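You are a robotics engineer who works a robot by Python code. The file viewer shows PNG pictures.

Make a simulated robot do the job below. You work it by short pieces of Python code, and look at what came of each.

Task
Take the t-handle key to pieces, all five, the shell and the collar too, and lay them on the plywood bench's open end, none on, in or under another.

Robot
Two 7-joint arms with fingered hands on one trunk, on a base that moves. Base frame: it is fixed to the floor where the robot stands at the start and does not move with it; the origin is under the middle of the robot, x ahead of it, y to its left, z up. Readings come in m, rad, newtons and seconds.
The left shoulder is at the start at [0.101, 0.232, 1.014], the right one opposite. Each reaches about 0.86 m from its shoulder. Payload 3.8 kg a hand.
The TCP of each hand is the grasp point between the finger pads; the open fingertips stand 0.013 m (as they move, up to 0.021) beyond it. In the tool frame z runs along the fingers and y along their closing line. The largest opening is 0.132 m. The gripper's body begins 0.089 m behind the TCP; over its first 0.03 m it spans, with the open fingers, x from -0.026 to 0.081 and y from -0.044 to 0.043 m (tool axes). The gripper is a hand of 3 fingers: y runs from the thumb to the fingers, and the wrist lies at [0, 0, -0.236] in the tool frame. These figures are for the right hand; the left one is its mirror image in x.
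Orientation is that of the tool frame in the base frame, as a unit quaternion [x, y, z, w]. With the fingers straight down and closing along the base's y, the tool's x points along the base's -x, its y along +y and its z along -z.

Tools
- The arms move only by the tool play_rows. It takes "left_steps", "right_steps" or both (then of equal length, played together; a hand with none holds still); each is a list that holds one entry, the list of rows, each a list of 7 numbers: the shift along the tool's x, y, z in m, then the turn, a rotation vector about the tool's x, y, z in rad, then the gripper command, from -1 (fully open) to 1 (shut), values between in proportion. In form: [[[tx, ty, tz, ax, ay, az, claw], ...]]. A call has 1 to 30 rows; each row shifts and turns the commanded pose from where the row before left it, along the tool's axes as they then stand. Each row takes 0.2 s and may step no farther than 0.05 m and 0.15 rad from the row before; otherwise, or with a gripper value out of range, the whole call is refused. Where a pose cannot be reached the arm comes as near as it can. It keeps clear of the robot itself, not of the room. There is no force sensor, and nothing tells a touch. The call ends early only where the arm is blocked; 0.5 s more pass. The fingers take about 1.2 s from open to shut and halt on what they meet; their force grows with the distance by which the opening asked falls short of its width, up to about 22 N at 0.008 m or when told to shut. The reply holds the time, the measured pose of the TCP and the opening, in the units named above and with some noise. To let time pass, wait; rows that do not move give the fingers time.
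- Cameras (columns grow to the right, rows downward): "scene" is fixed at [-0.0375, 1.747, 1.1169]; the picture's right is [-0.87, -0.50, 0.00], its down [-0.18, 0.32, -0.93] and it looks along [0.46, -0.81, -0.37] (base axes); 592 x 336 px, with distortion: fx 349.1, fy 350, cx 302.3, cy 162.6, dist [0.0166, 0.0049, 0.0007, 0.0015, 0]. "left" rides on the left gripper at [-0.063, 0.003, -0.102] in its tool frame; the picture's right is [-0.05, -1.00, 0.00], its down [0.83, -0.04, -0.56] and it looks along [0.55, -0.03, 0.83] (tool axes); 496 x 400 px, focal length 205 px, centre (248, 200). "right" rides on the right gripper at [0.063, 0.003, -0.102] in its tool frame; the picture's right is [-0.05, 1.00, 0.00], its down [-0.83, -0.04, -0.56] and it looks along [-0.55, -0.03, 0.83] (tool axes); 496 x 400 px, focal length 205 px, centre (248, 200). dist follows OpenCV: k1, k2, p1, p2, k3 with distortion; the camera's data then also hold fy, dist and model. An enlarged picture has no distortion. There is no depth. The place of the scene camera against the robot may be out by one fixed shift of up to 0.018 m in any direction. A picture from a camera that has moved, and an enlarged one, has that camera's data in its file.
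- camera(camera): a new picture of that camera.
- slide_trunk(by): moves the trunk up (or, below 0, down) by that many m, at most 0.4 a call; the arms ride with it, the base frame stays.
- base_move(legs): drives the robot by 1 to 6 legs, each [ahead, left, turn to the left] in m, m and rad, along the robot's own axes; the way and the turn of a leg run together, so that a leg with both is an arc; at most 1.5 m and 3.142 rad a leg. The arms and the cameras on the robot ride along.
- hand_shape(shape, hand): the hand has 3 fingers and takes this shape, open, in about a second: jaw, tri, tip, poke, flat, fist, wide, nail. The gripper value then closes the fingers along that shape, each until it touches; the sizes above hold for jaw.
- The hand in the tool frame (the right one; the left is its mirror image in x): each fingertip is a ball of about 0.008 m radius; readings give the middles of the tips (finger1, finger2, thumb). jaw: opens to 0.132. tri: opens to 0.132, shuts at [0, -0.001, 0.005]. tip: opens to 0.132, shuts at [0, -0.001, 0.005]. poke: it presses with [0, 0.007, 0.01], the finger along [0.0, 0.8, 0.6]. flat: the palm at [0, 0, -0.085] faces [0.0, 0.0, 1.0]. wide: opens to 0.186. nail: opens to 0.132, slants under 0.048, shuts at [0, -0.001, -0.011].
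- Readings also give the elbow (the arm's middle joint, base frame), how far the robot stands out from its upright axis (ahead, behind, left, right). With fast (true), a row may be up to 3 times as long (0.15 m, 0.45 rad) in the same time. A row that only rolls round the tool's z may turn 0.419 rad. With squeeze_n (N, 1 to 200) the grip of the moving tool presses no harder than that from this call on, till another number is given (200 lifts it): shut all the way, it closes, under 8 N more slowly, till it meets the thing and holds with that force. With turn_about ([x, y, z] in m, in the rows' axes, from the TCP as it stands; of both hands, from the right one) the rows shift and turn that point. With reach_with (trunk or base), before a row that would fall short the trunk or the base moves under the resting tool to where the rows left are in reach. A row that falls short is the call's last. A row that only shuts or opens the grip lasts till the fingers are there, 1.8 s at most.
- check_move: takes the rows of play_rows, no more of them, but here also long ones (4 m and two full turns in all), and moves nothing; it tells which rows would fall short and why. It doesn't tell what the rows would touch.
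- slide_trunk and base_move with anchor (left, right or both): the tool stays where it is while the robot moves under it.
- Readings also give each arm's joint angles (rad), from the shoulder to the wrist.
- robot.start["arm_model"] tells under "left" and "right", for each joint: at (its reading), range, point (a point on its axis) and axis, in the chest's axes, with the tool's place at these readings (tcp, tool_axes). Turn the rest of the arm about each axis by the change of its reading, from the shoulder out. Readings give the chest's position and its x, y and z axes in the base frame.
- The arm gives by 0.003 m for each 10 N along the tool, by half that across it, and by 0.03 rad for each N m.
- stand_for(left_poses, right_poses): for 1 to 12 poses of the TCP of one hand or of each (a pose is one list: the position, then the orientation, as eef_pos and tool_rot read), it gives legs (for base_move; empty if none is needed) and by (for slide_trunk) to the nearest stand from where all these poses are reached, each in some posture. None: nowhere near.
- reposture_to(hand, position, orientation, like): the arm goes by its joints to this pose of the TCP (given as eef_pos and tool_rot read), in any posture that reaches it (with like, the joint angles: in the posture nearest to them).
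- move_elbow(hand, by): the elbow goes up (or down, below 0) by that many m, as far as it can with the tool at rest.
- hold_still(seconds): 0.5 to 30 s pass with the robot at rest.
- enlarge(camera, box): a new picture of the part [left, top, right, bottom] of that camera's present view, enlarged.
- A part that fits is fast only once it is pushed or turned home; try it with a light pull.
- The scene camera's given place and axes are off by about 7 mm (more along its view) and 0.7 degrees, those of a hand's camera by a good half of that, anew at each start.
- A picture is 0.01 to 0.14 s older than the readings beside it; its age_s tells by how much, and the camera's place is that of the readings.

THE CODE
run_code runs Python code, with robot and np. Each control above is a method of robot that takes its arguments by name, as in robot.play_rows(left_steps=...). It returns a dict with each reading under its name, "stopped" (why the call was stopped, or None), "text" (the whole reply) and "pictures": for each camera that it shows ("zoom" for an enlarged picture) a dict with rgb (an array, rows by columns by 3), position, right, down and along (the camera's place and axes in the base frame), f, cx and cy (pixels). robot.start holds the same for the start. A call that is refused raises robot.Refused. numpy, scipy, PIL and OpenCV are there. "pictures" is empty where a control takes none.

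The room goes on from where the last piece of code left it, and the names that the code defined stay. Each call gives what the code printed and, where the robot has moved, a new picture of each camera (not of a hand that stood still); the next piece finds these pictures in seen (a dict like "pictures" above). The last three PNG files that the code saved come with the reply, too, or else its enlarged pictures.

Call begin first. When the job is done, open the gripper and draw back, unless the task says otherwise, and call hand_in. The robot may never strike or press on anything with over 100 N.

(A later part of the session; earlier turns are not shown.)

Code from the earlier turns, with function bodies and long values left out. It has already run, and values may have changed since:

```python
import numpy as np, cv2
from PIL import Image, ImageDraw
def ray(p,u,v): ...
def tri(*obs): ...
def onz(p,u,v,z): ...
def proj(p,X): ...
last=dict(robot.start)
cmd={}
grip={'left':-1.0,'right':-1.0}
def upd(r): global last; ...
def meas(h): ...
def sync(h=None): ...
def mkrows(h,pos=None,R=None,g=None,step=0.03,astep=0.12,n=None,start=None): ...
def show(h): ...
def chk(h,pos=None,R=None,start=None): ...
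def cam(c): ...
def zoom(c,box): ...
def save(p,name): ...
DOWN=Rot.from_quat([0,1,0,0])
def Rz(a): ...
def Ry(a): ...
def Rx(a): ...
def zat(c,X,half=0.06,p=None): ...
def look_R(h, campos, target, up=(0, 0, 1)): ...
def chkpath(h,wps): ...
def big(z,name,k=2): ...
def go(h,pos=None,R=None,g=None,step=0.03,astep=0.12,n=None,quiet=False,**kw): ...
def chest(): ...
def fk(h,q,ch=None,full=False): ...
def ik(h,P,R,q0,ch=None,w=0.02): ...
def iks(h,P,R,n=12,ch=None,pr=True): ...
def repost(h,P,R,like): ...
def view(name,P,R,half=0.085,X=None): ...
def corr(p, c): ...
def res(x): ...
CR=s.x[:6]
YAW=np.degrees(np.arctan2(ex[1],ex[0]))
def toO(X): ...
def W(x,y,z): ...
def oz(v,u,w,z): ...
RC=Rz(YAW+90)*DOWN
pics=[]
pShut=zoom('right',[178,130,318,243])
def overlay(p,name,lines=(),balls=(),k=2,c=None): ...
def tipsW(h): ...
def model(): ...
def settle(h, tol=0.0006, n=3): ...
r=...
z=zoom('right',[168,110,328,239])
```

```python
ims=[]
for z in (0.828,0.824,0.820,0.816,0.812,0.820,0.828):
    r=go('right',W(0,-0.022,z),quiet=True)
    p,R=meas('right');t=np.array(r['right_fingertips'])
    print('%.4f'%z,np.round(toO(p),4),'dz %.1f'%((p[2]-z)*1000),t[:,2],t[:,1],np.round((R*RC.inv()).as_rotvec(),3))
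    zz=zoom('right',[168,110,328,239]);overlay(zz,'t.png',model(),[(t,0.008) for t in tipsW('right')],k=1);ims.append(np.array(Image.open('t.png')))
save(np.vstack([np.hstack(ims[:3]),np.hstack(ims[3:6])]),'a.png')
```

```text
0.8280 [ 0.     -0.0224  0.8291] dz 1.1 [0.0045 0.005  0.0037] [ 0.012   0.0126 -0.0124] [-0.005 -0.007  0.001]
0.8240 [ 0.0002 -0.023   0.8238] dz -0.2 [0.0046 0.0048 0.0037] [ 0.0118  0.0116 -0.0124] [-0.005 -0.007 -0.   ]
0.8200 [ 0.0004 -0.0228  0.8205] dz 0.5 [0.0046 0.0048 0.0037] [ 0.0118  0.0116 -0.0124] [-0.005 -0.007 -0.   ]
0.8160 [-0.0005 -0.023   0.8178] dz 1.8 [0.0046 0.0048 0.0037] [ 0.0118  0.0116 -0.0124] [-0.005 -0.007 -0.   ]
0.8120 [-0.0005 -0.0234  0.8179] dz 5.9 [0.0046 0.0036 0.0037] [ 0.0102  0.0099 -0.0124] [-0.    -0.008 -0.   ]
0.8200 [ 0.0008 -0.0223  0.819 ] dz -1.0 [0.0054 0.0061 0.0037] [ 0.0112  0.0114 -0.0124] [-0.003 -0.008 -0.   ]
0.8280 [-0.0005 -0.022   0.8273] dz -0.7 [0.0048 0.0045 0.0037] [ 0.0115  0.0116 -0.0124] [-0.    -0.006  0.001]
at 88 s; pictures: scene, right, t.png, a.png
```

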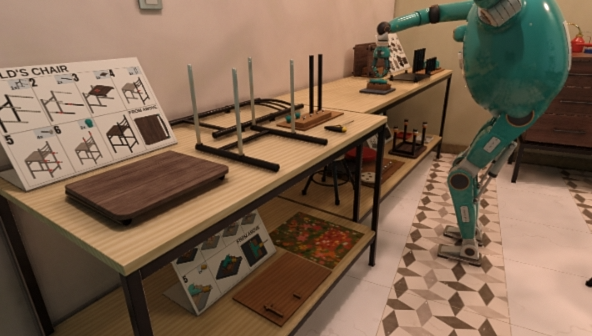

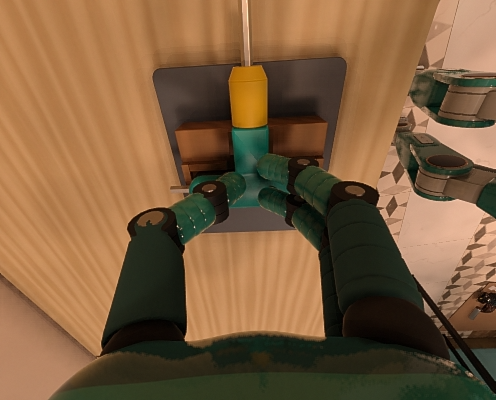

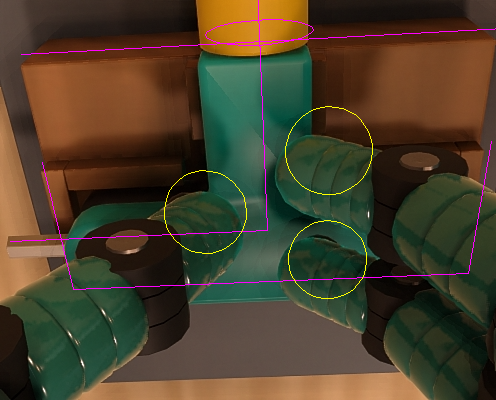

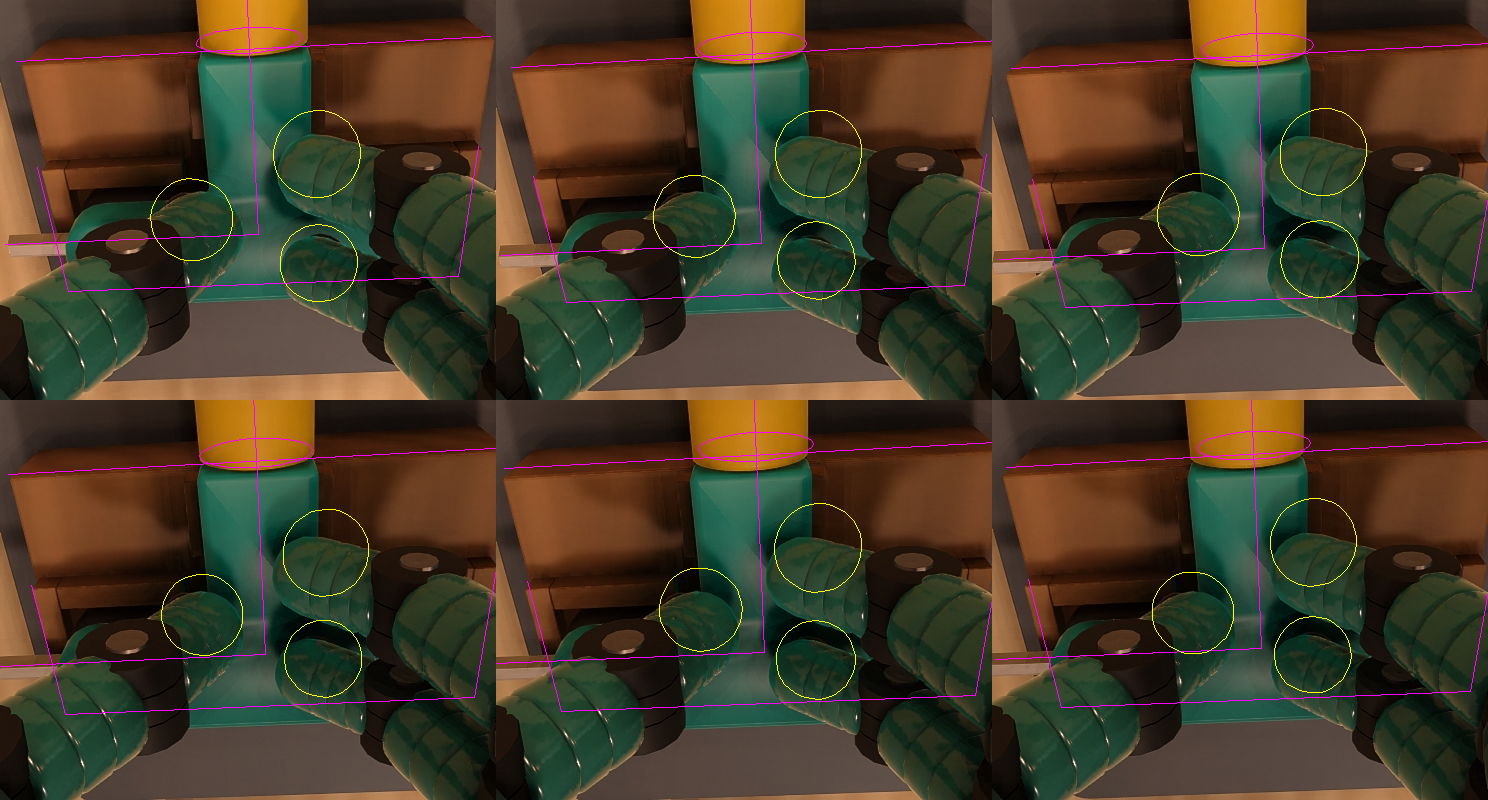

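```python
def gw(w): return float(np.clip(1-2*w/0.132,-1,1))
go('right',W(0,-0.0645,0.84),RC,g=gw(0.042))
go('right',W(0,-0.0645,0.7965),RC,step=0.01)
upd(robot.hold_still(seconds=0.5));show('right');print(toO(meas('right')[0]),last['right_fingertips'])
z=zoom('right',[168,110,328,239]);overlay(z,'a.png',model(),[(t,0.008) for t in tipsW('right')])
zs0=zoom('scene',[345,55,415,105])
```

```text
right t 89.0 pos [ 0.5577 -0.2169  0.839 ] err mm [-0.8 -0.6 -1. ] rot err [-0.    -0.006  0.001] w 0.0413
right t 90.4 pos [ 0.5573 -0.2177  0.7954] err mm [-1.2 -1.4 -1.1] rot err [-0.005 -0.007 -0.001] w 0.0418
right t 90.9 pos [ 0.5572 -0.2175  0.7954] err mm [-1.3 -1.2 -1.1] rot err [-0.002 -0.007 -0.001] w 0.0418
[-0.0012 -0.0658  0.7954] [[0.0121, 0.0291, 0.0058], [-0.0122, 0.029, 0.0051], [0.0003, -0.0294, 0.0044]]
at 91 s; pictures: scene, right, a.png
```

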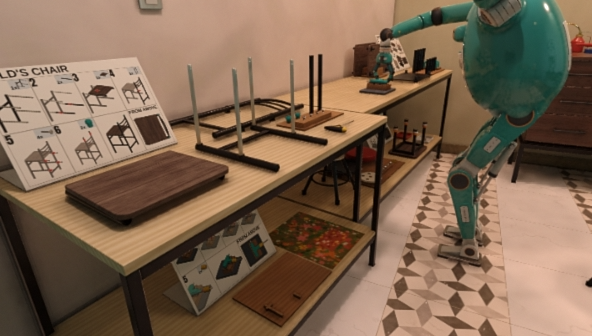

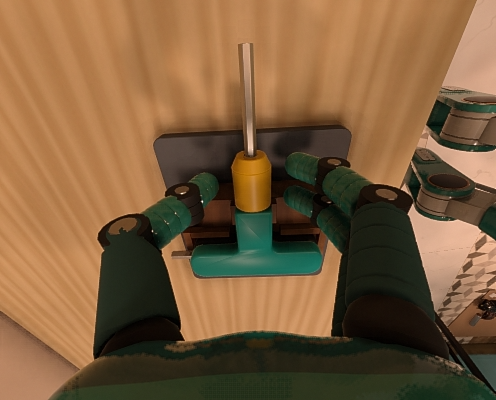

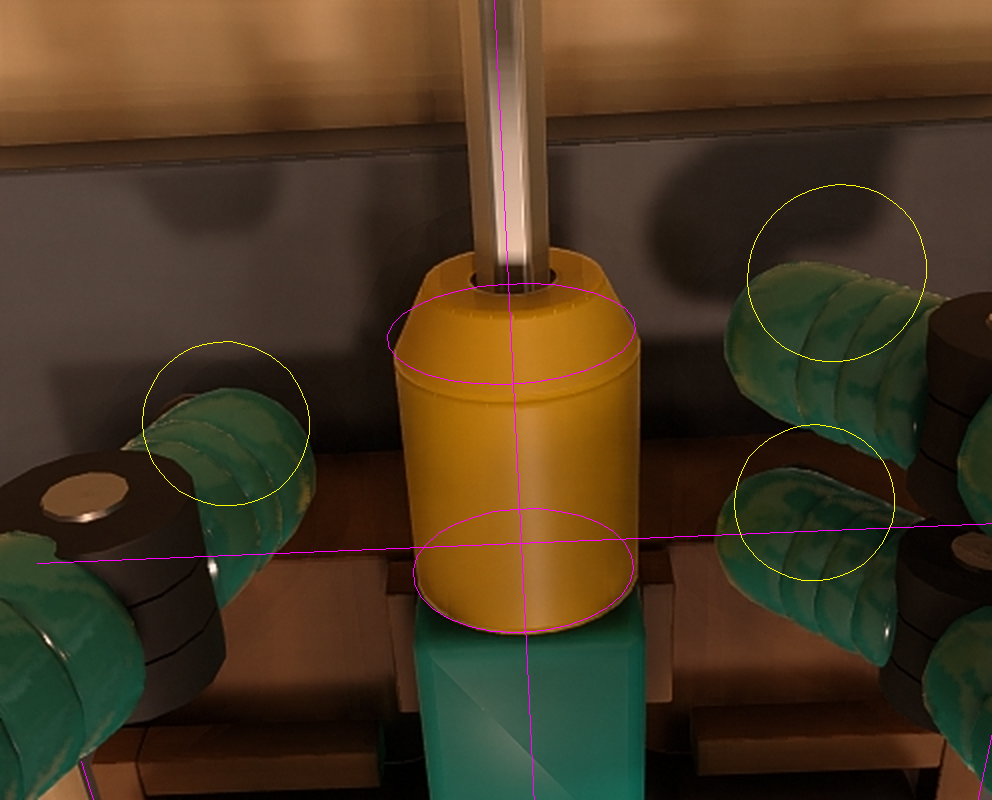

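```python
go('right',W(0.001,-0.065,0.797),RC)
r=go('right',g=1.0,squeeze_n=8)
print(toO(meas('right')[0]),last['right_fingertips'])
z=zoom('right',[168,110,328,239]);overlay(z,'a.png',model(),[(t,0.008) for t in tipsW('right')])
```

```text
right t 91.4 pos [ 0.5609 -0.217   0.7961] err mm [ 1.5 -0.1 -0.9] rot err [-0.002 -0.007 -0.001] w 0.0418
right t 93.1 pos [ 0.5585 -0.2179  0.7957] err mm [-0.9 -1.  -1.3] rot err [-0.002 -0.007 -0.001] w 0.0188
[ 0.0002 -0.0661  0.7957] [[0.0114, 0.0174, 0.0053], [-0.012, 0.0179, 0.0052], [0.0005, -0.0168, 0.004]]
at 93 s; pictures: scene, right, a.png
```

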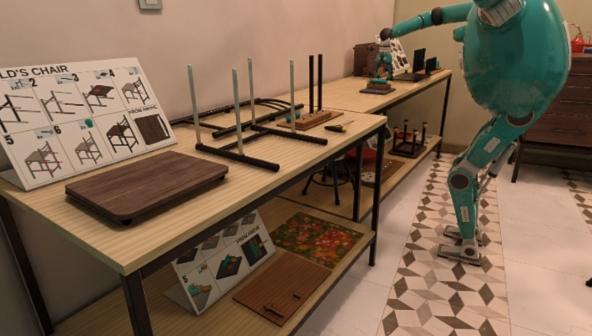

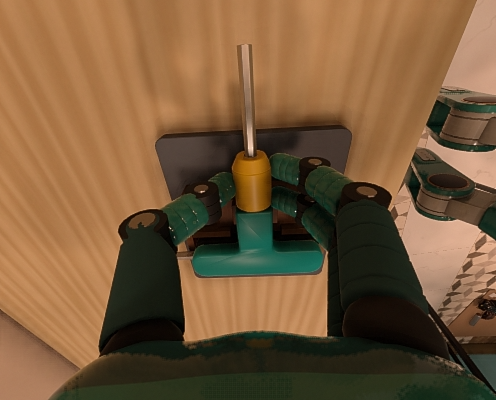

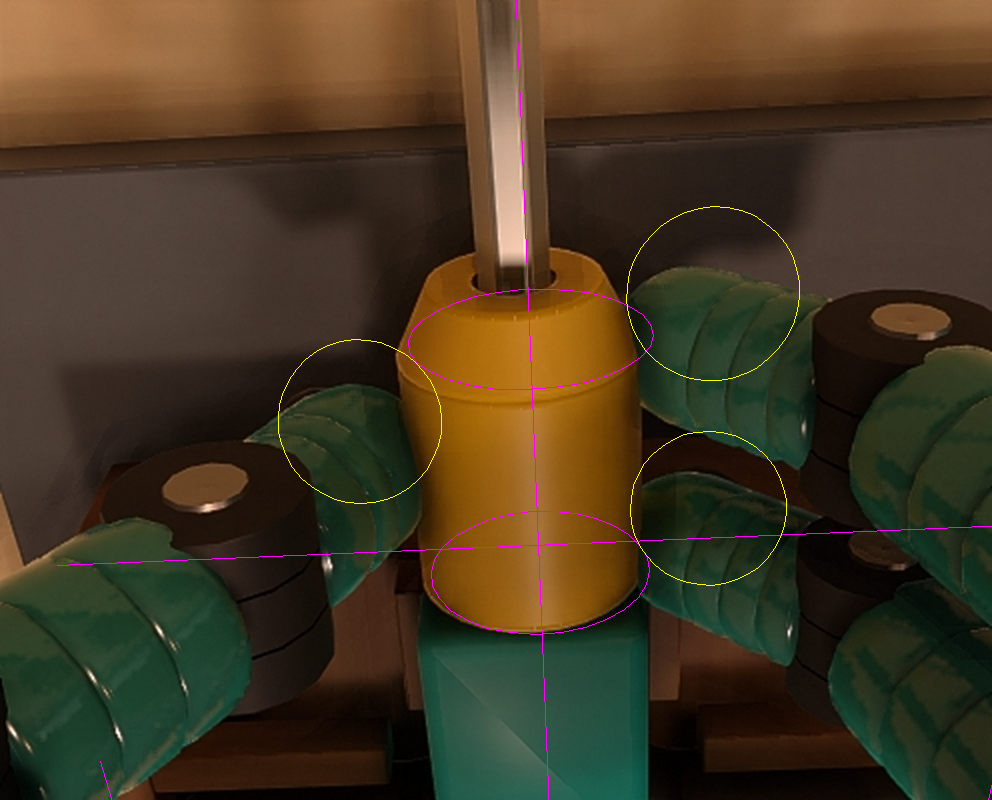

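```python
r=go('right',g=1.0,squeeze_n=20);print(last['right_fingertips'])
ims=[]
for d in (0.003,0.006):
    r=go('right',W(0.001,-0.065-d,0.797),RC,n=2)
    print(toO(meas('right')[0]),last['right_fingertips'])
    zz=zoom('right',[168,110,328,239]);overlay(zz,'a.png',model(),k=1);ims.append(np.array(Image.open('a.png')))
save(np.hstack(ims),'a.png')
```

```text
right t 93.7 pos [ 0.5586 -0.218   0.7955] err mm [-0.8 -1.1 -1.5] rot err [-0.003 -0.006 -0.   ] w 0.0183
[[0.0116, 0.0159, 0.0049], [-0.012, 0.0179, 0.0052], [0.0005, -0.0168, 0.004]]
right t 94.4 pos [ 0.5588 -0.2199  0.7976] err mm [-0.3 -0.   0.6] rot err [-0.002 -0.007  0.001] w 0.0179
[ 0.0007 -0.068   0.7976] [[0.0116, 0.0159, 0.0049], [-0.0119, 0.0168, 0.0053], [0.0, -0.0157, 0.0043]]
right t 95.2 pos [ 0.56   -0.2245  0.7971] err mm [ 1.1 -1.6  0.1] rot err [-0.002 -0.007 -0.   ] w 0.0177
[ 0.0023 -0.0725  0.7971] [[0.0116, 0.0159, 0.0049], [-0.0119, 0.0168, 0.0053], [0.0, -0.0157, 0.0043]]
at 95 s; pictures: scene, right, a.png
```

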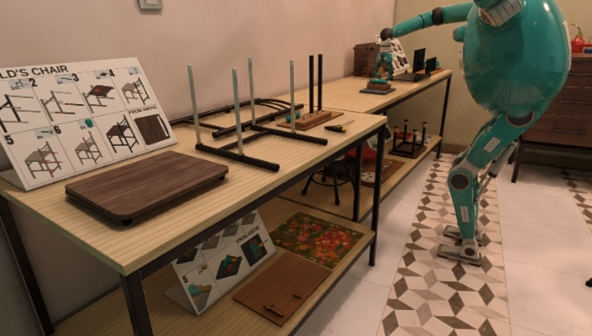

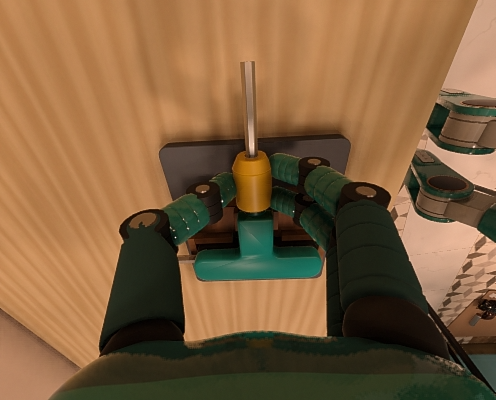

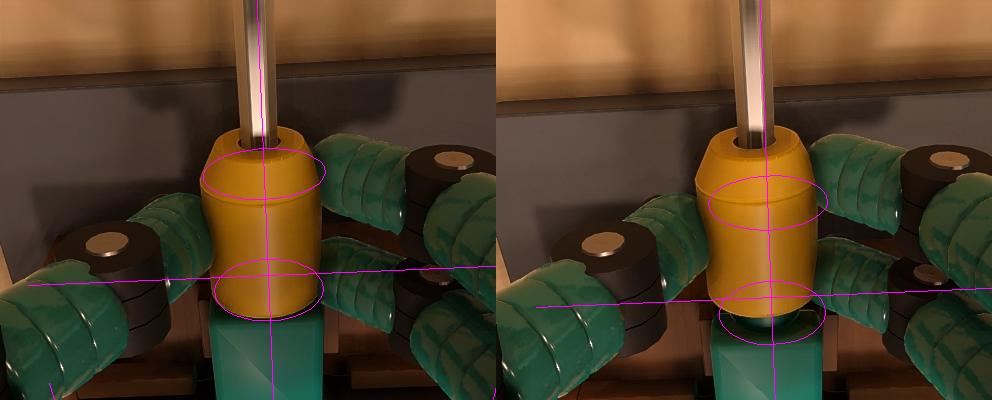

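```python
ims=[]
for y in (-0.082,-0.10,-0.125):
    r=go('right',W(0.0,y,0.796),RC,step=0.004)
    print(toO(meas('right')[0]),last['right_fingertips'])
    zz=zoom('right',[148,110,348,271]);overlay(zz,'a.png',model(),k=1);ims.append(np.array(Image.open('a.png')))
save(np.hstack(ims),'a.png')
```

```text
right t 96.1 pos [ 0.5582 -0.2345  0.7971] err mm [ 1.4 -0.8  1.1] rot err [-0.002 -0.007 -0.   ] w 0.0177
[ 0.0014 -0.0826  0.7971] [[0.0116, 0.0159, 0.0049], [-0.0119, 0.0168, 0.0053], [-0.0002, -0.0174, 0.0043]]
right t 97.6 pos [ 0.5559 -0.2517  0.7952] err mm [ 0.7 -0.  -0.8] rot err [-0.002 -0.007  0.001] w 0.0177
[ 0.0007 -0.1     0.7952] [[0.0116, 0.0159, 0.0049], [-0.0119, 0.0168, 0.0053], [-0.0002, -0.0174, 0.0043]]
right t 99.5 pos [ 0.5529 -0.2771  0.7967] err mm [ 0.1 -0.5  0.7] rot err [-0.002 -0.007 -0.001] w 0.0178
[ 0.0001 -0.1255  0.7967] [[0.0116, 0.0159, 0.0049], [-0.0119, 0.0168, 0.0053], [-0.0002, -0.0174, 0.0043]]
at 99 s; pictures: scene, right, a.png
```

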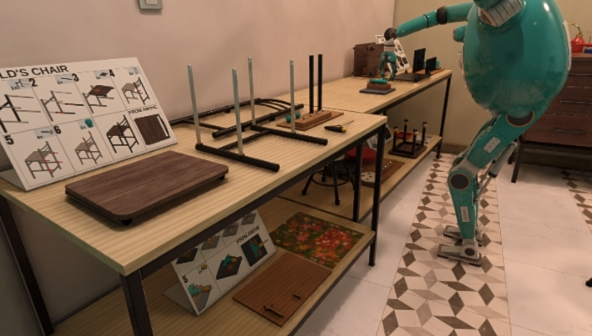

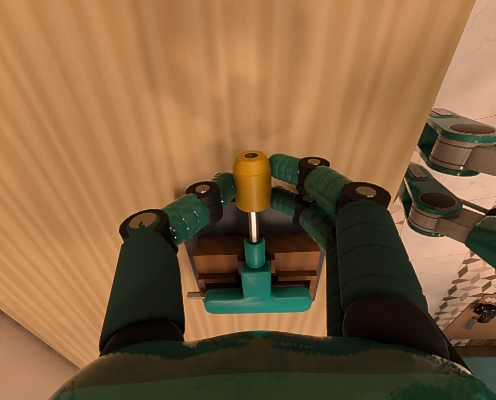

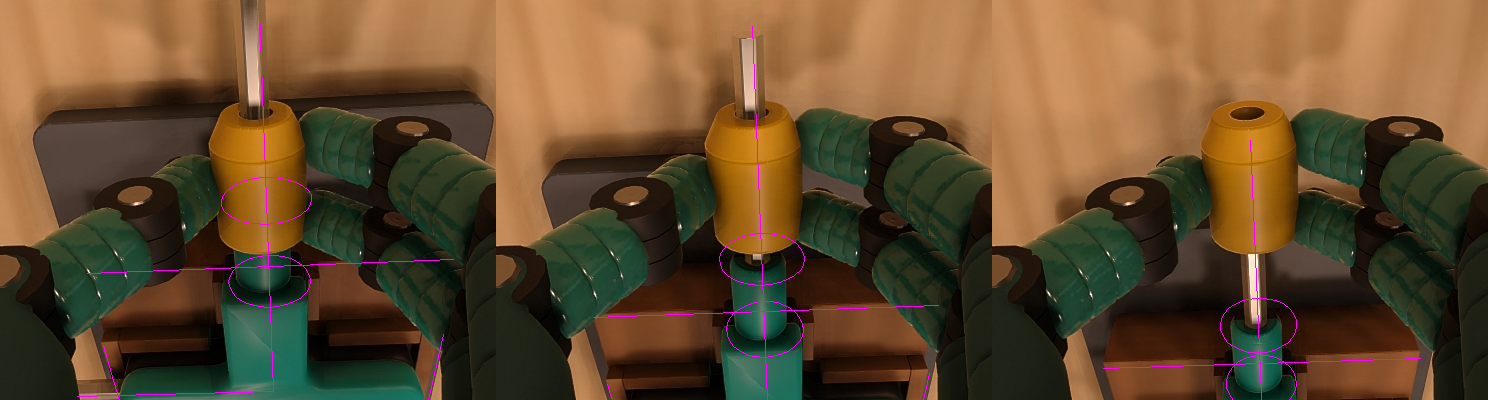

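```python
r=go('right',W(0.0,-0.175,0.796),RC,step=0.008)
save(cam('right'),'a.png')
R175=Rz(175)*DOWN
wps=[(W(0,-0.185,0.83),RC),([0.625,-0.35,0.83],R175),([0.625,-0.35,0.775],R175),([0.625,-0.35,0.758],R175)]
if chkpath('right',wps):
    for P,R in wps[:3]: r=go('right',P,R,step=0.02)
    print(r['right_joint angles'],r['right_fingertips'],r['chest position'])
```

```text
right t 101.3 pos [ 0.5505 -0.3266  0.7953] err mm [ 2.3 -0.3 -0.7] rot err [-0.002 -0.007 -0.001] w 0.0178
[1, 6, 1, 1] every row is in reach
right t 102.2 pos [ 0.5468 -0.3376  0.83  ] err mm [-0.4 -1.3  0. ] rot err [-0.002 -0.007 -0.001] w 0.0178
right t 105.5 pos [ 0.625  -0.3517  0.8301] err mm [ 0.  -1.7  0.1] rot err [-0.    -0.     0.005] w 0.0178
right t 106.6 pos [ 0.6241 -0.3518  0.7755] err mm [-0.9 -1.8  0.5] rot err [-0.002  0.     0.001] w 0.0178
[1.496, 0.881, -1.37, 0.806, -1.504, 1.283, -1.251] [[0.0116, 0.0159, 0.0049], [-0.0119, 0.0168, 0.0053], [-0.0002, -0.0174, 0.0043]] [0.0146, 0.0004, 1.1453]
at 107 s; pictures: scene, right, a.png
```

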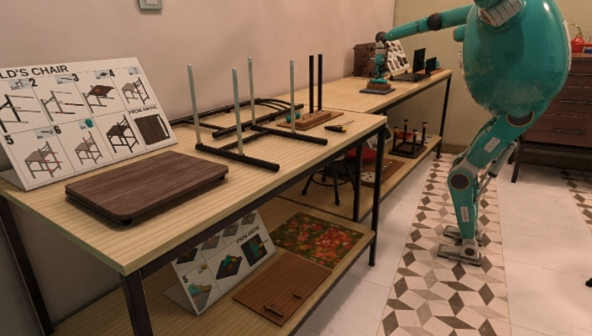

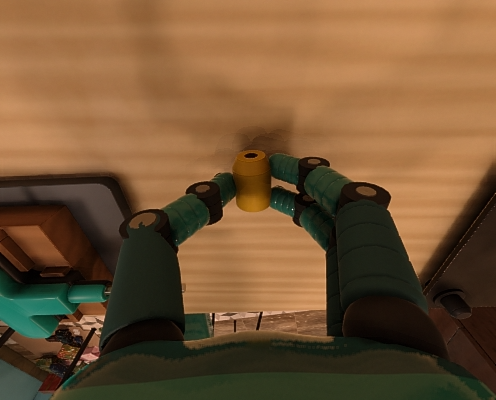

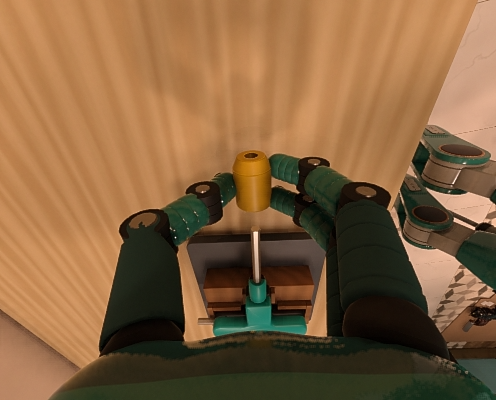

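```python
def lower(h,xy,z0,z1,R=None,dz=0.002,thr=0.0022):
    for z in np.arange(z0,z1-1e-6,-dz):
        r=go(h,[xy[0],xy[1],z],R,quiet=True)
        p=meas(h)[0]
        print('%.4f'%z,p,'dz %.1f'%((p[2]-z)*1000),last[h+'_gripper_width'])
        if p[2]-z>thr or r['stopped']: return p[2]
lower('right',(0.625,-0.35),0.768,0.752)
z=zoom('right',[168,110,328,239])
```

```text
0.7680 [ 0.6256 -0.3504  0.7689] dz 0.9 0.0178
0.7660 [ 0.6254 -0.3508  0.7669] dz 0.9 0.0178
0.7640 [ 0.627  -0.3511  0.7647] dz 0.7 0.0178
0.7620 [ 0.6265 -0.3498  0.7616] dz -0.4 0.0178
0.7600 [ 0.6259 -0.3508  0.7604] dz 0.4 0.0178
0.7580 [ 0.6254 -0.3508  0.7588] dz 0.8 0.0178
0.7560 [ 0.6264 -0.3517  0.7567] dz 0.7 0.0178
0.7540 [ 0.6266 -0.3517  0.7563] dz 2.3 0.0178
at 111 s; pictures: scene, right, 179_zoom.png
```

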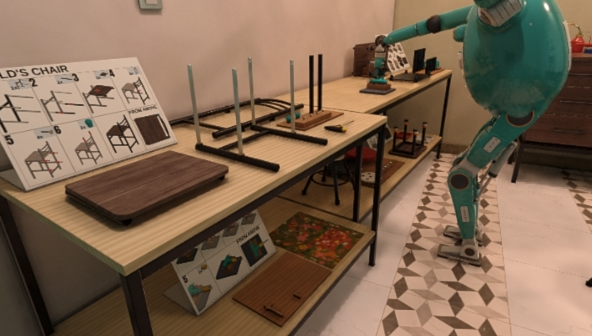

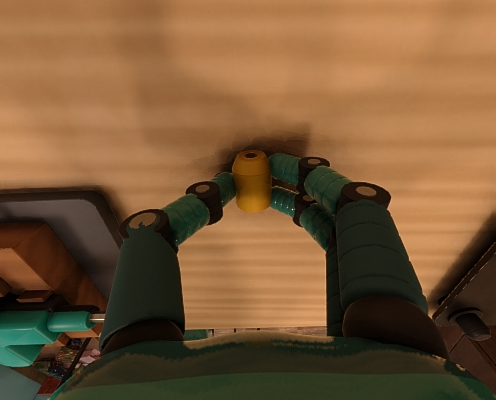

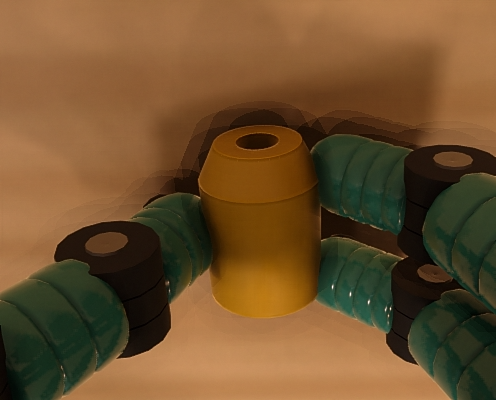

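```python
def gripramp(h,w0,w1,n=6,**kw):
    rows=[[0,0,0,0,0,0,gw(w)] for w in np.linspace(w0,w1,n)]
    r=upd(robot.play_rows(**{h+'_steps':[rows]},**kw));grip[h]=gw(w1);show(h);return r
go('right',[0.6255,-0.351,0.7563])
gripramp('right',0.014,0.032,7)
upd(robot.hold_still(seconds=1.0))
a=zoom('right',[168,110,328,239])
gripramp('right',0.035,0.044,3)
go('right',[0.6255,-0.351,0.84],step=0.012)
b=cam('right');upd(robot.hold_still(seconds=2.0));c=cam('right')
save(np.hstack([a['rgb'],b['rgb'],c['rgb']]),'a.png')
```

```text
right t 111.3 pos [ 0.626  -0.3524  0.7571] err mm [ 0.5 -1.4  0.8] rot err [-0.002  0.     0.001] w 0.0178
right t 113.1 pos [ 0.6262 -0.3526  0.7569] err mm [ 0.7 -1.6  0.6] rot err [-0.002 -0.002  0.001] w 0.0319
right t 115.3 pos [ 0.6262 -0.3526  0.7569] err mm [ 0.7 -1.6  0.6] rot err [-0.002 -0.002  0.001] w 0.044
right t 117.1 pos [ 0.626  -0.3525  0.8404] err mm [ 0.5 -1.5  0.4] rot err [-0.002 -0.002  0.001] w 0.0446
at 119 s; pictures: scene, right, a.png
```

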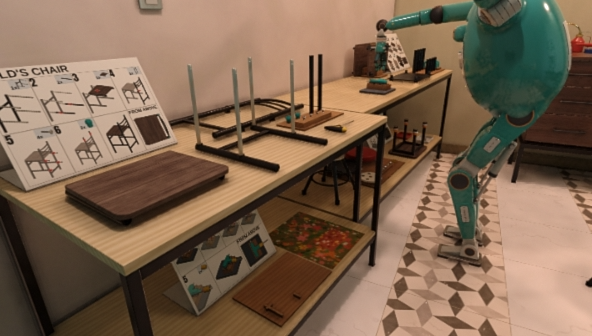

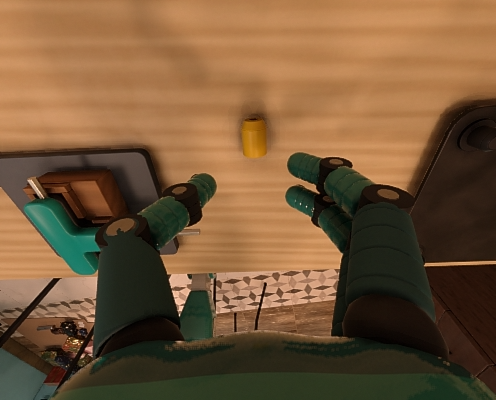

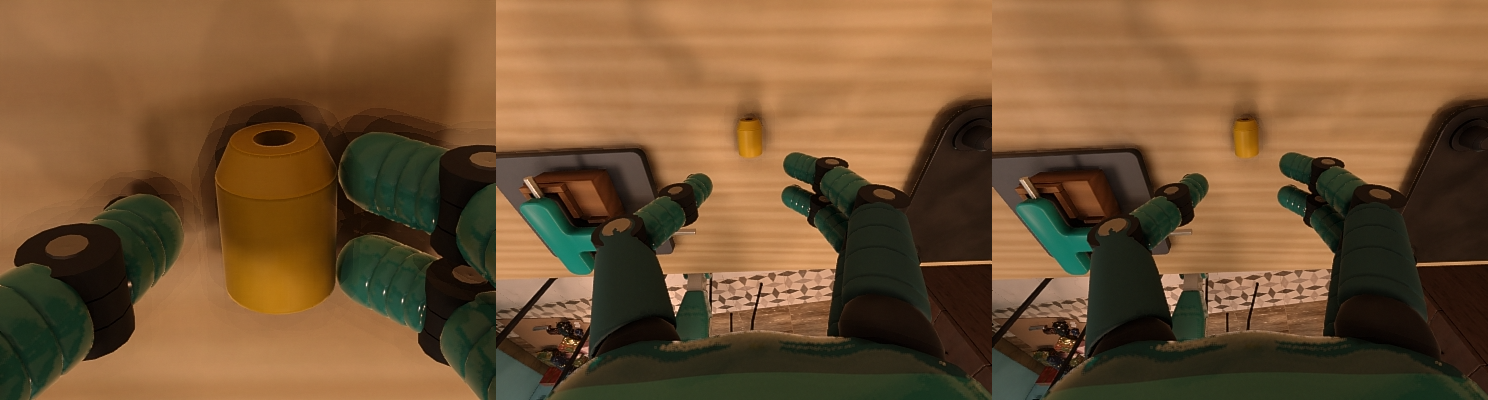

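```python
R0=Rz(YAW)*DOWN
wps=[([0.58,-0.26,0.87],RC),(W(-0.024,0,0.87),R0),(W(-0.024,0,0.804),R0)]
if chkpath('right',wps):
    for P,R in wps[:2]: r=go('right',P,R,astep=0.14,g=gw(0.046))
    print(r['right_joint angles'])
    z=zat('right',W(0,-0.03,0.79),0.085);overlay(z,'a.png',model())
    r=go('right',W(-0.024,0,0.83),step=0.02)
```

```text
[6, 6, 1] every row is in reach
right t 121.9 pos [ 0.5806 -0.2607  0.8711] err mm [ 0.6 -0.7  1.1] rot err [-0.003 -0.003  0.001] w 0.0457
right t 124.8 pos [ 0.5405 -0.1494  0.8709] err mm [-0.1  0.5  0.9] rot err [-0.004 -0.006  0.001] w 0.0457
[1.74, 0.915, -1.457, 1.527, -1.518, 1.37, 2.644]
right t 125.6 pos [ 0.5402 -0.1506  0.8299] err mm [-0.4 -0.7 -0.1] rot err [-0.002 -0.008  0.003] w 0.0462
at 126 s; pictures: scene, right, a.png
```

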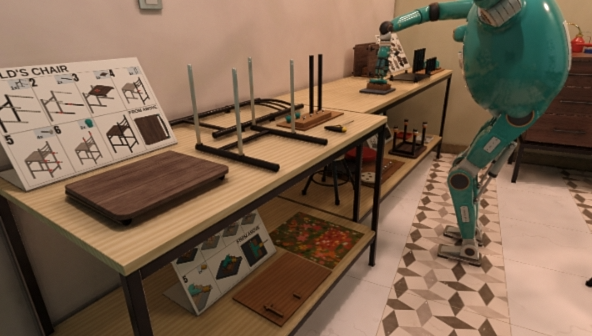

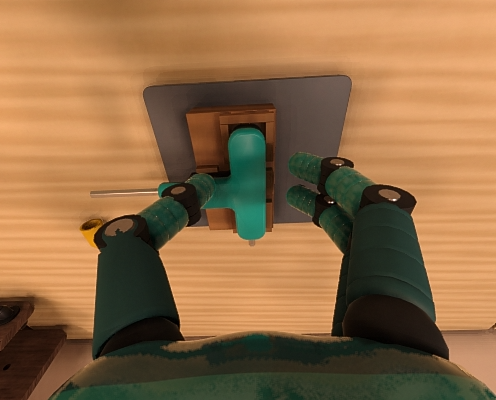

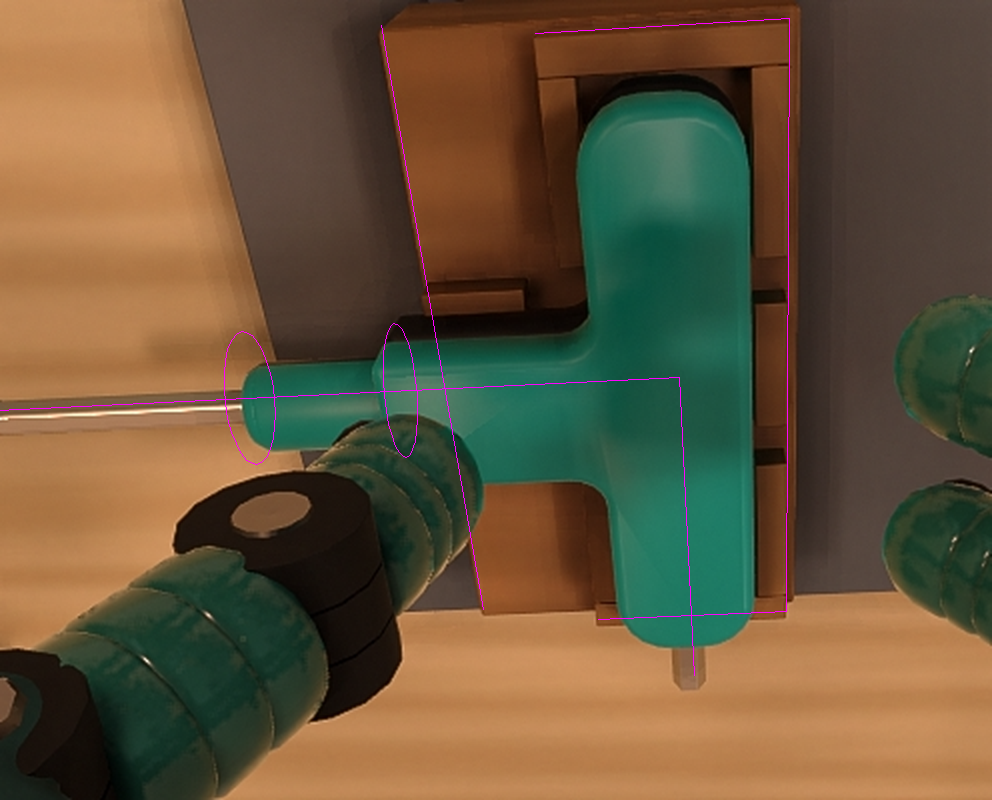

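```python
go('right',W(-0.0255,-0.0005,0.815),step=0.01)
go('right',W(-0.0255,-0.0005,0.8042),step=0.005)
print(toO(meas('right')[0]),last['right_fingertips'])
a=zoom('right',[168,110,328,239]);overlay(a,'a.png',[],[(t,0.008) for t in tipsW('right')])
```

```text
right t 126.3 pos [ 0.5383 -0.1518  0.8139] err mm [-0.7 -1.6 -1.1] rot err [-0.002 -0.006  0.003] w 0.0462
right t 127.2 pos [ 0.5389 -0.1515  0.8057] err mm [-0.1 -1.3  1.5] rot err [-0.004 -0.006  0.003] w 0.0462
[-0.0255 -0.0018  0.8057] [[0.0124, 0.0306, 0.0065], [-0.0116, 0.0311, 0.0049], [0.0003, -0.0323, 0.0038]]
at 127 s; pictures: scene, right, a.png
```

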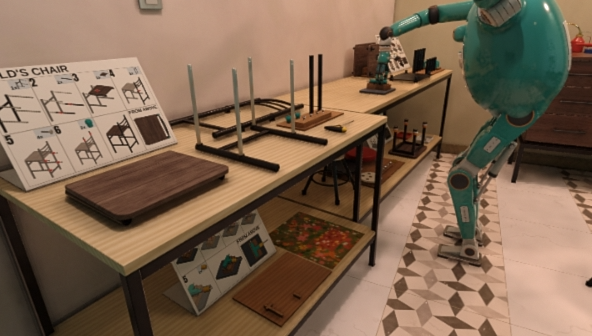

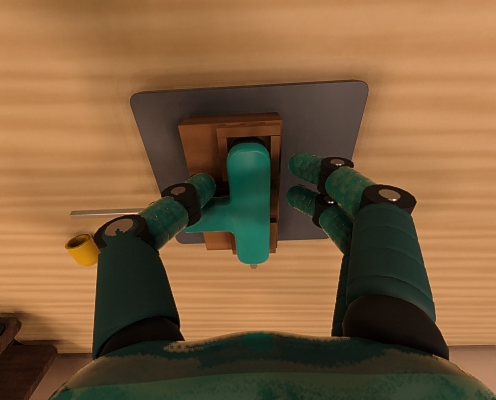

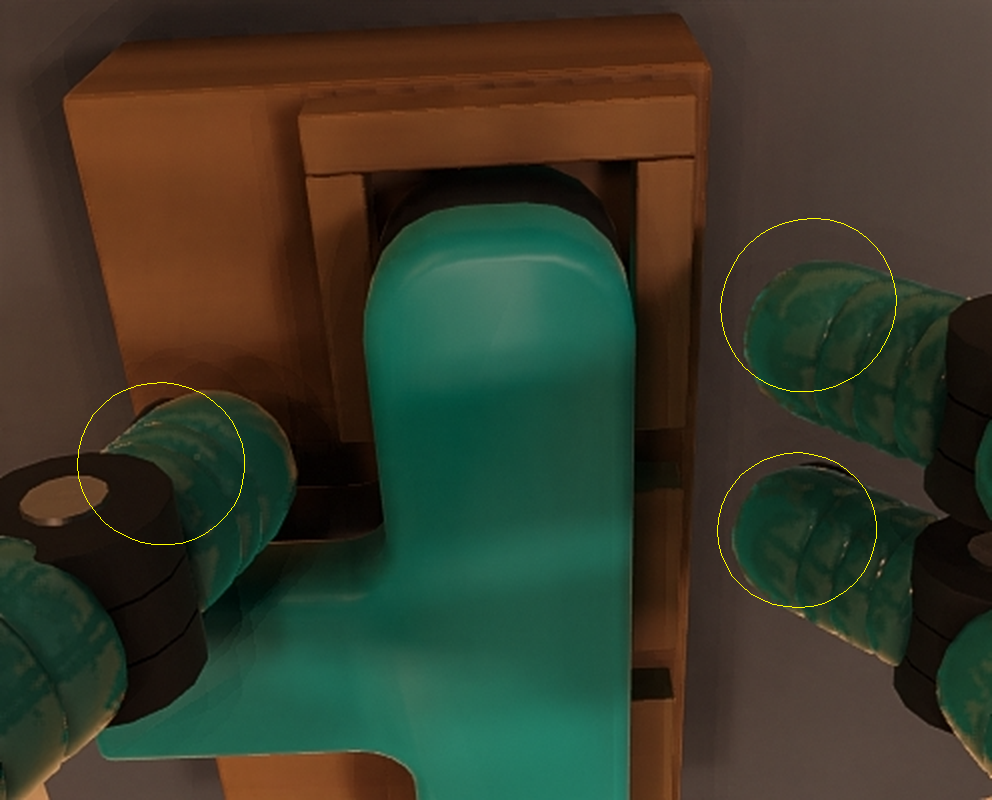

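```python
go('right',W(-0.0255,0.0,0.803))
r=go('right',g=1.0,squeeze_n=10)
print(toO(meas('right')[0]),last['right_fingertips'])
ims=[zoom('right',[168,110,328,239])['rgb']]
sims=[zoom('scene',[345,55,443,111])['rgb']]
for z in (0.807,0.812):
    go('right',W(-0.0255,0.0,z),n=2);print(toO(meas('right')[0]),last['right_fingertips'])
    ims.append(zoom('right',[168,110,328,239])['rgb'])
sims.append(zoom('scene',[345,55,443,111])['rgb'])
save(np.hstack(ims),'a.png');save(np.hstack(sims),'b.png')
```

```text
right t 127.7 pos [ 0.5395 -0.1504  0.8042] err mm [ 0.4 -0.7  1.2] rot err [-0.004 -0.006  0.003] w 0.0462
right t 129.2 pos [ 0.5395 -0.1506  0.804 ] err mm [ 0.4 -0.9  1. ] rot err [-0.004 -0.006  0.003] w 0.0205
[-0.025  -0.0008  0.804 ] [[0.0125, 0.0178, 0.0057], [-0.0119, 0.0177, 0.0057], [0.0007, -0.0198, 0.0036]]
right t 130.0 pos [ 0.5383 -0.151   0.8066] err mm [-0.8 -1.3 -0.4] rot err [-0.002 -0.004  0.003] w 0.0205
[-0.0262 -0.0013  0.8066] [[0.012, 0.0175, 0.0051], [-0.0119, 0.0177, 0.0057], [0.0007, -0.0198, 0.0036]]
right t 130.8 pos [ 0.5395 -0.1508  0.812 ] err mm [ 0.4 -1.1  0. ] rot err [-0.002 -0.006  0.003] w 0.0205
[-0.025 -0.001  0.812] [[0.012, 0.0175, 0.0051], [-0.0119, 0.0177, 0.0057], [0.0007, -0.0198, 0.0036]]
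at 131 s; pictures: scene, right, a.png, b.png
```

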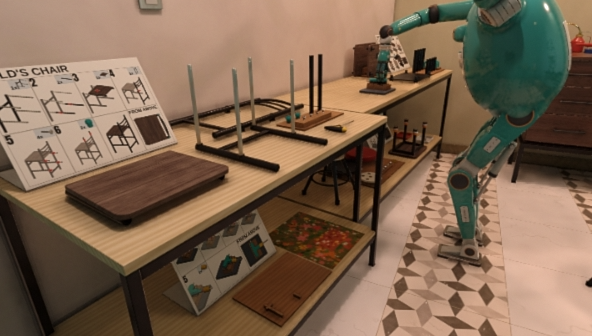

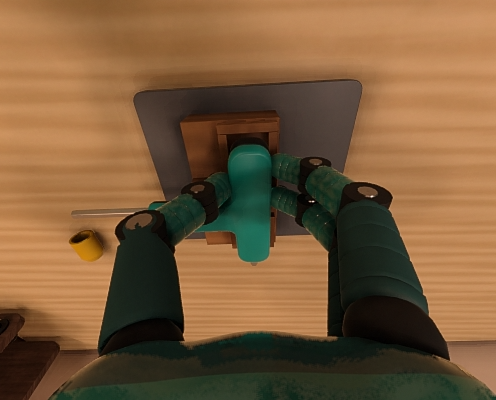

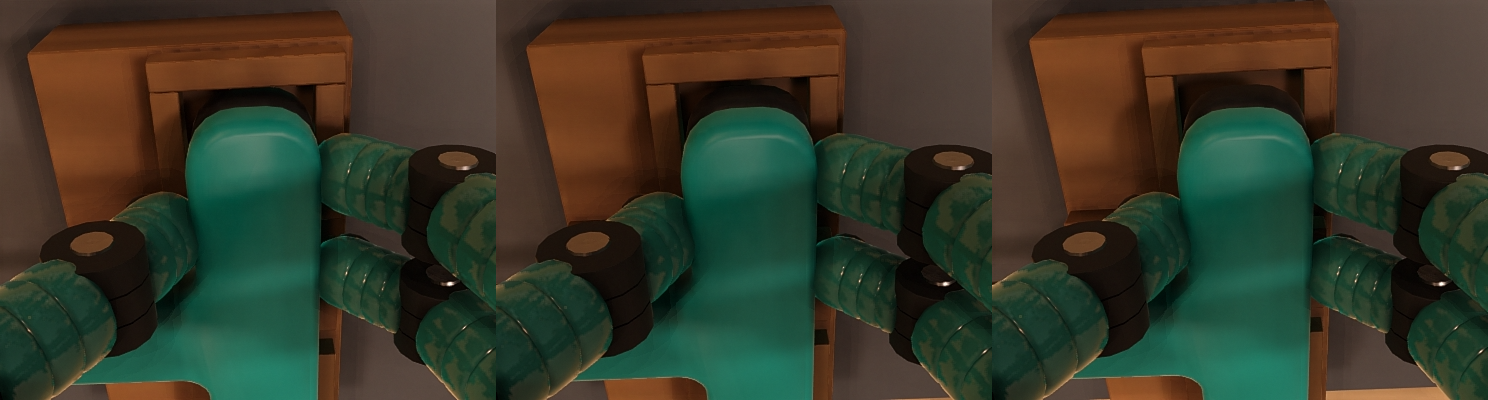

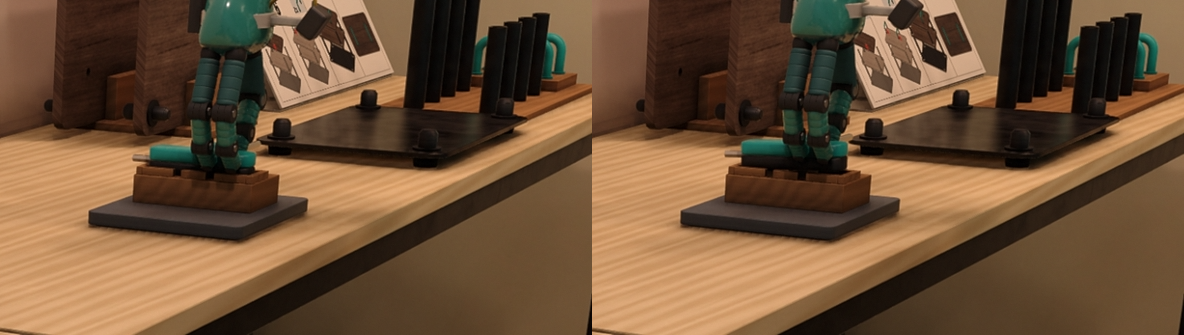

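```python
go('right',W(-0.0255,0.0,0.8035),step=0.003);print(toO(meas('right')[0]))
gripramp('right',0.018,0.036,5)
ims=[zoom('right',[168,110,328,239])['rgb']]
go('right',W(-0.0255,0.0,0.807));print(toO(meas('right')[0]))
r=go('right',g=1.0,squeeze_n=4)
print(toO(meas('right')[0]),last['right_fingertips'])
ims.append(zoom('right',[168,110,328,239])['rgb'])
sims=[zoom('scene',[345,55,443,111])['rgb']]
go('right',W(-0.0255,0.0,0.812),n=3);print(toO(meas('right')[0]),last['right_fingertips'])
ims.append(zoom('right',[168,110,328,239])['rgb'])
sims.append(zoom('scene',[345,55,443,111])['rgb'])
save(np.hstack(ims),'a.png')
big({'rgb':np.hstack([s_[90:250,60:340] for s_ in sims])},'b.png',3)
```

```text
right t 131.7 pos [ 0.5388 -0.1516  0.8043] err mm [-0.3 -1.9  0.8] rot err [-0.002 -0.006  0.003] w 0.0205
[-0.0256 -0.0019  0.8043]
right t 133.8 pos [ 0.5388 -0.1515  0.8042] err mm [-0.3 -1.8  0.7] rot err [-0.002 -0.006  0.003] w 0.0371
right t 134.4 pos [ 0.5392 -0.151   0.809 ] err mm [ 0.1 -1.3  2. ] rot err [-0.002 -0.006  0.003] w 0.037
[-0.0253 -0.0013  0.809 ]
right t 135.7 pos [ 0.5392 -0.1511  0.809 ] err mm [ 0.1 -1.4  2. ] rot err [-0.002 -0.006  0.003] w 0.0225
[-0.0253 -0.0014  0.809 ] [[0.0122, 0.0191, 0.0049], [-0.0113, 0.018, 0.0053], [-0.0001, -0.021, 0.0036]]
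right t 137.0 pos [ 0.5388 -0.1499  0.8123] err mm [-0.3 -0.2  0.3] rot err [-0.002 -0.006  0.003] w 0.0225
[-0.0258 -0.0002  0.8123] [[0.012, 0.0182, 0.0053], [-0.0113, 0.018, 0.0053], [0.0004, -0.0218, 0.0042]]
at 137 s; pictures: scene, a.png, b.png
```

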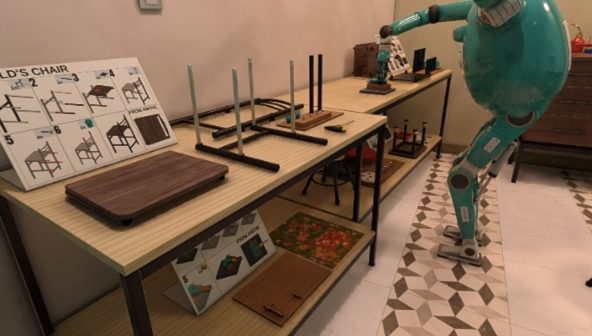

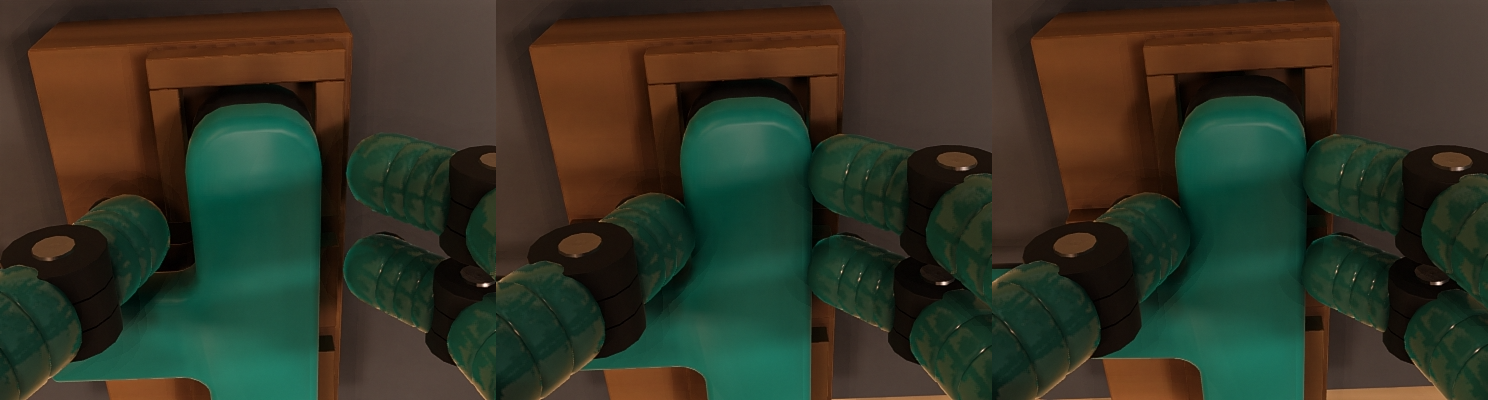

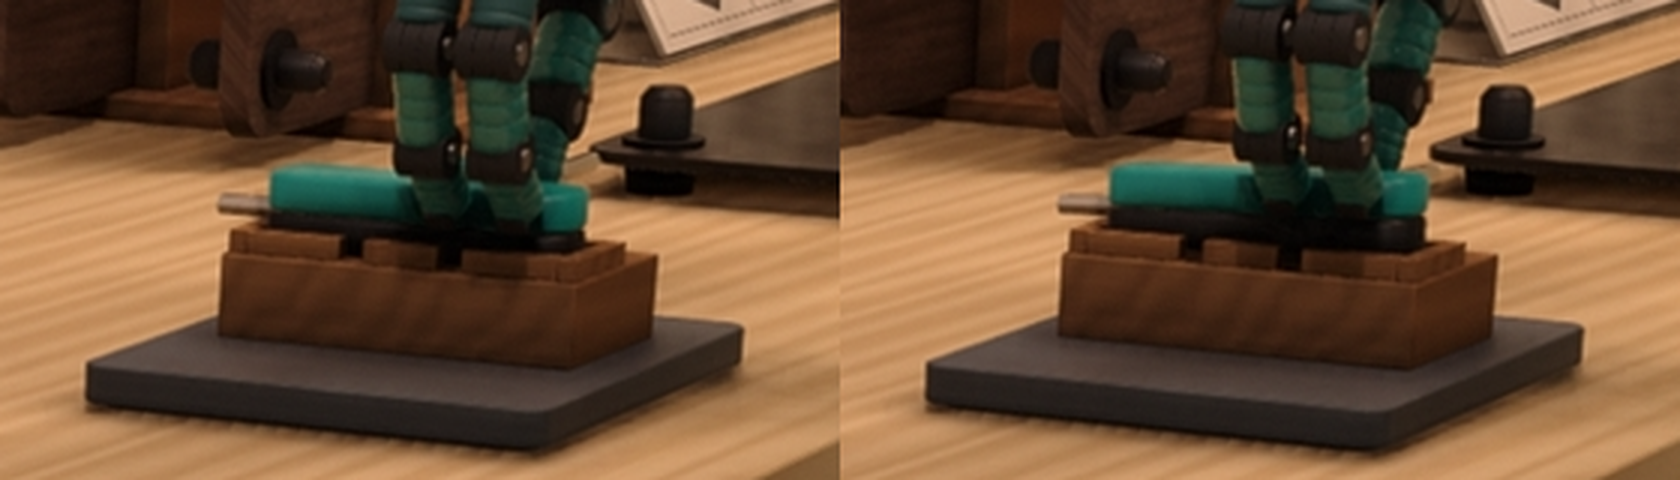

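```python
go('right',W(-0.0255,0.0,0.8075),n=2);print(toO(meas('right')[0]))
gripramp('right',0.022,0.042,5)
go('right',W(-0.0255,0.0,0.87),step=0.02)
KO=np.array([-0.02,0.21])
def KW(x,y,z): return W(KO[0]+x,KO[1]+y,z)
print('right carry');iks('right',KW(-0.025,0,0.768),R0,n=8)
print('right press');iks('right',KW(0,-0.096,0.77),Rz(YAW)*Rx(15)*Rz(90)*DOWN,n=8)
print('left cover');iks('left',KW(0,-0.034,0.768),Rz(YAW)*Rx(-6)*Rz(90)*DOWN,n=8)
print('left park');iks('left',[0.48,0.17,1.1],Rz(85)*DOWN,n=8)
```

```text
right t 138.2 pos [ 0.5398 -0.1515  0.8077] err mm [ 0.7 -1.8  0.2] rot err [-0.002 -0.006  0.003] w 0.0224
[-0.0246 -0.0017  0.8077]
right t 140.2 pos [ 0.5399 -0.1517  0.8075] err mm [ 0.8 -2.   0. ] rot err [-0.004 -0.004  0.003] w 0.041
right t 141.4 pos [ 0.5389 -0.1513  0.8714] err mm [-0.2 -1.6  1.4] rot err [-0.004 -0.004  0.003] w 0.0411
right carry
   [ 1.68  0.22 -1.44  0.91  1.48 -1.33 -0.44] margin 0.62 elbow [ 0.37 -0.17  1.08]
   [ 1.55  0.18 -1.16  0.9   1.2  -1.47 -0.47] margin 0.54 elbow [ 0.36 -0.17  1.04]
   [ 1.77  0.22 -1.64  0.91 -1.45  1.22  2.7 ] margin 0.30 elbow [ 0.37 -0.17  1.1 ]
right press
   [ 1.58  0.66 -1.45  1.28 -1.53  1.05  1.01] margin 0.96 elbow [ 0.37 -0.32  1.09]
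   [ 1.48  0.64 -1.29  1.28  1.49 -1.15 -2.13] margin 0.86 elbow [ 0.36 -0.32  1.06]
   [ 2.1  -0.4   2.44  1.27 -1.44 -1.17  2.69] margin 0.00 elbow [ 0.3  -0.02  1.14]
left cover
   [ 1.67  0.51 -1.53  1.11 -1.5   1.17  0.84] margin 0.84 elbow [0.38 0.26 1.1 ]
   [ 1.59  0.5  -1.39  1.11  1.51 -1.25 -2.3 ] margin 0.70 elbow [0.37 0.27 1.08]
   [ 2.09 -0.4   2.46  1.1   1.45  1.12 -0.37] margin 0.00 elbow [0.3  0.02 1.14]
left park
   [ 2.27  1.15 -1.58  1.67 -1.09  1.6   0.89] margin 0.40 elbow [0.29 0.4  1.31]
   [ 2.19  1.15 -1.46  1.67  2.   -1.66 -2.22] margin 0.35 elbow [0.3 0.4 1.3]
   [ 2.69 -0.33  2.2   1.66  1.16  1.65 -0.79] margin 0.08 elbow [ 0.24 -0.    1.3 ]
   [ 2.64 -0.36  2.12  1.67 -1.94 -1.7   2.33] margin 0.05 elbow [ 0.24 -0.    1.29]
at 141 s; pictures: scene, right
```

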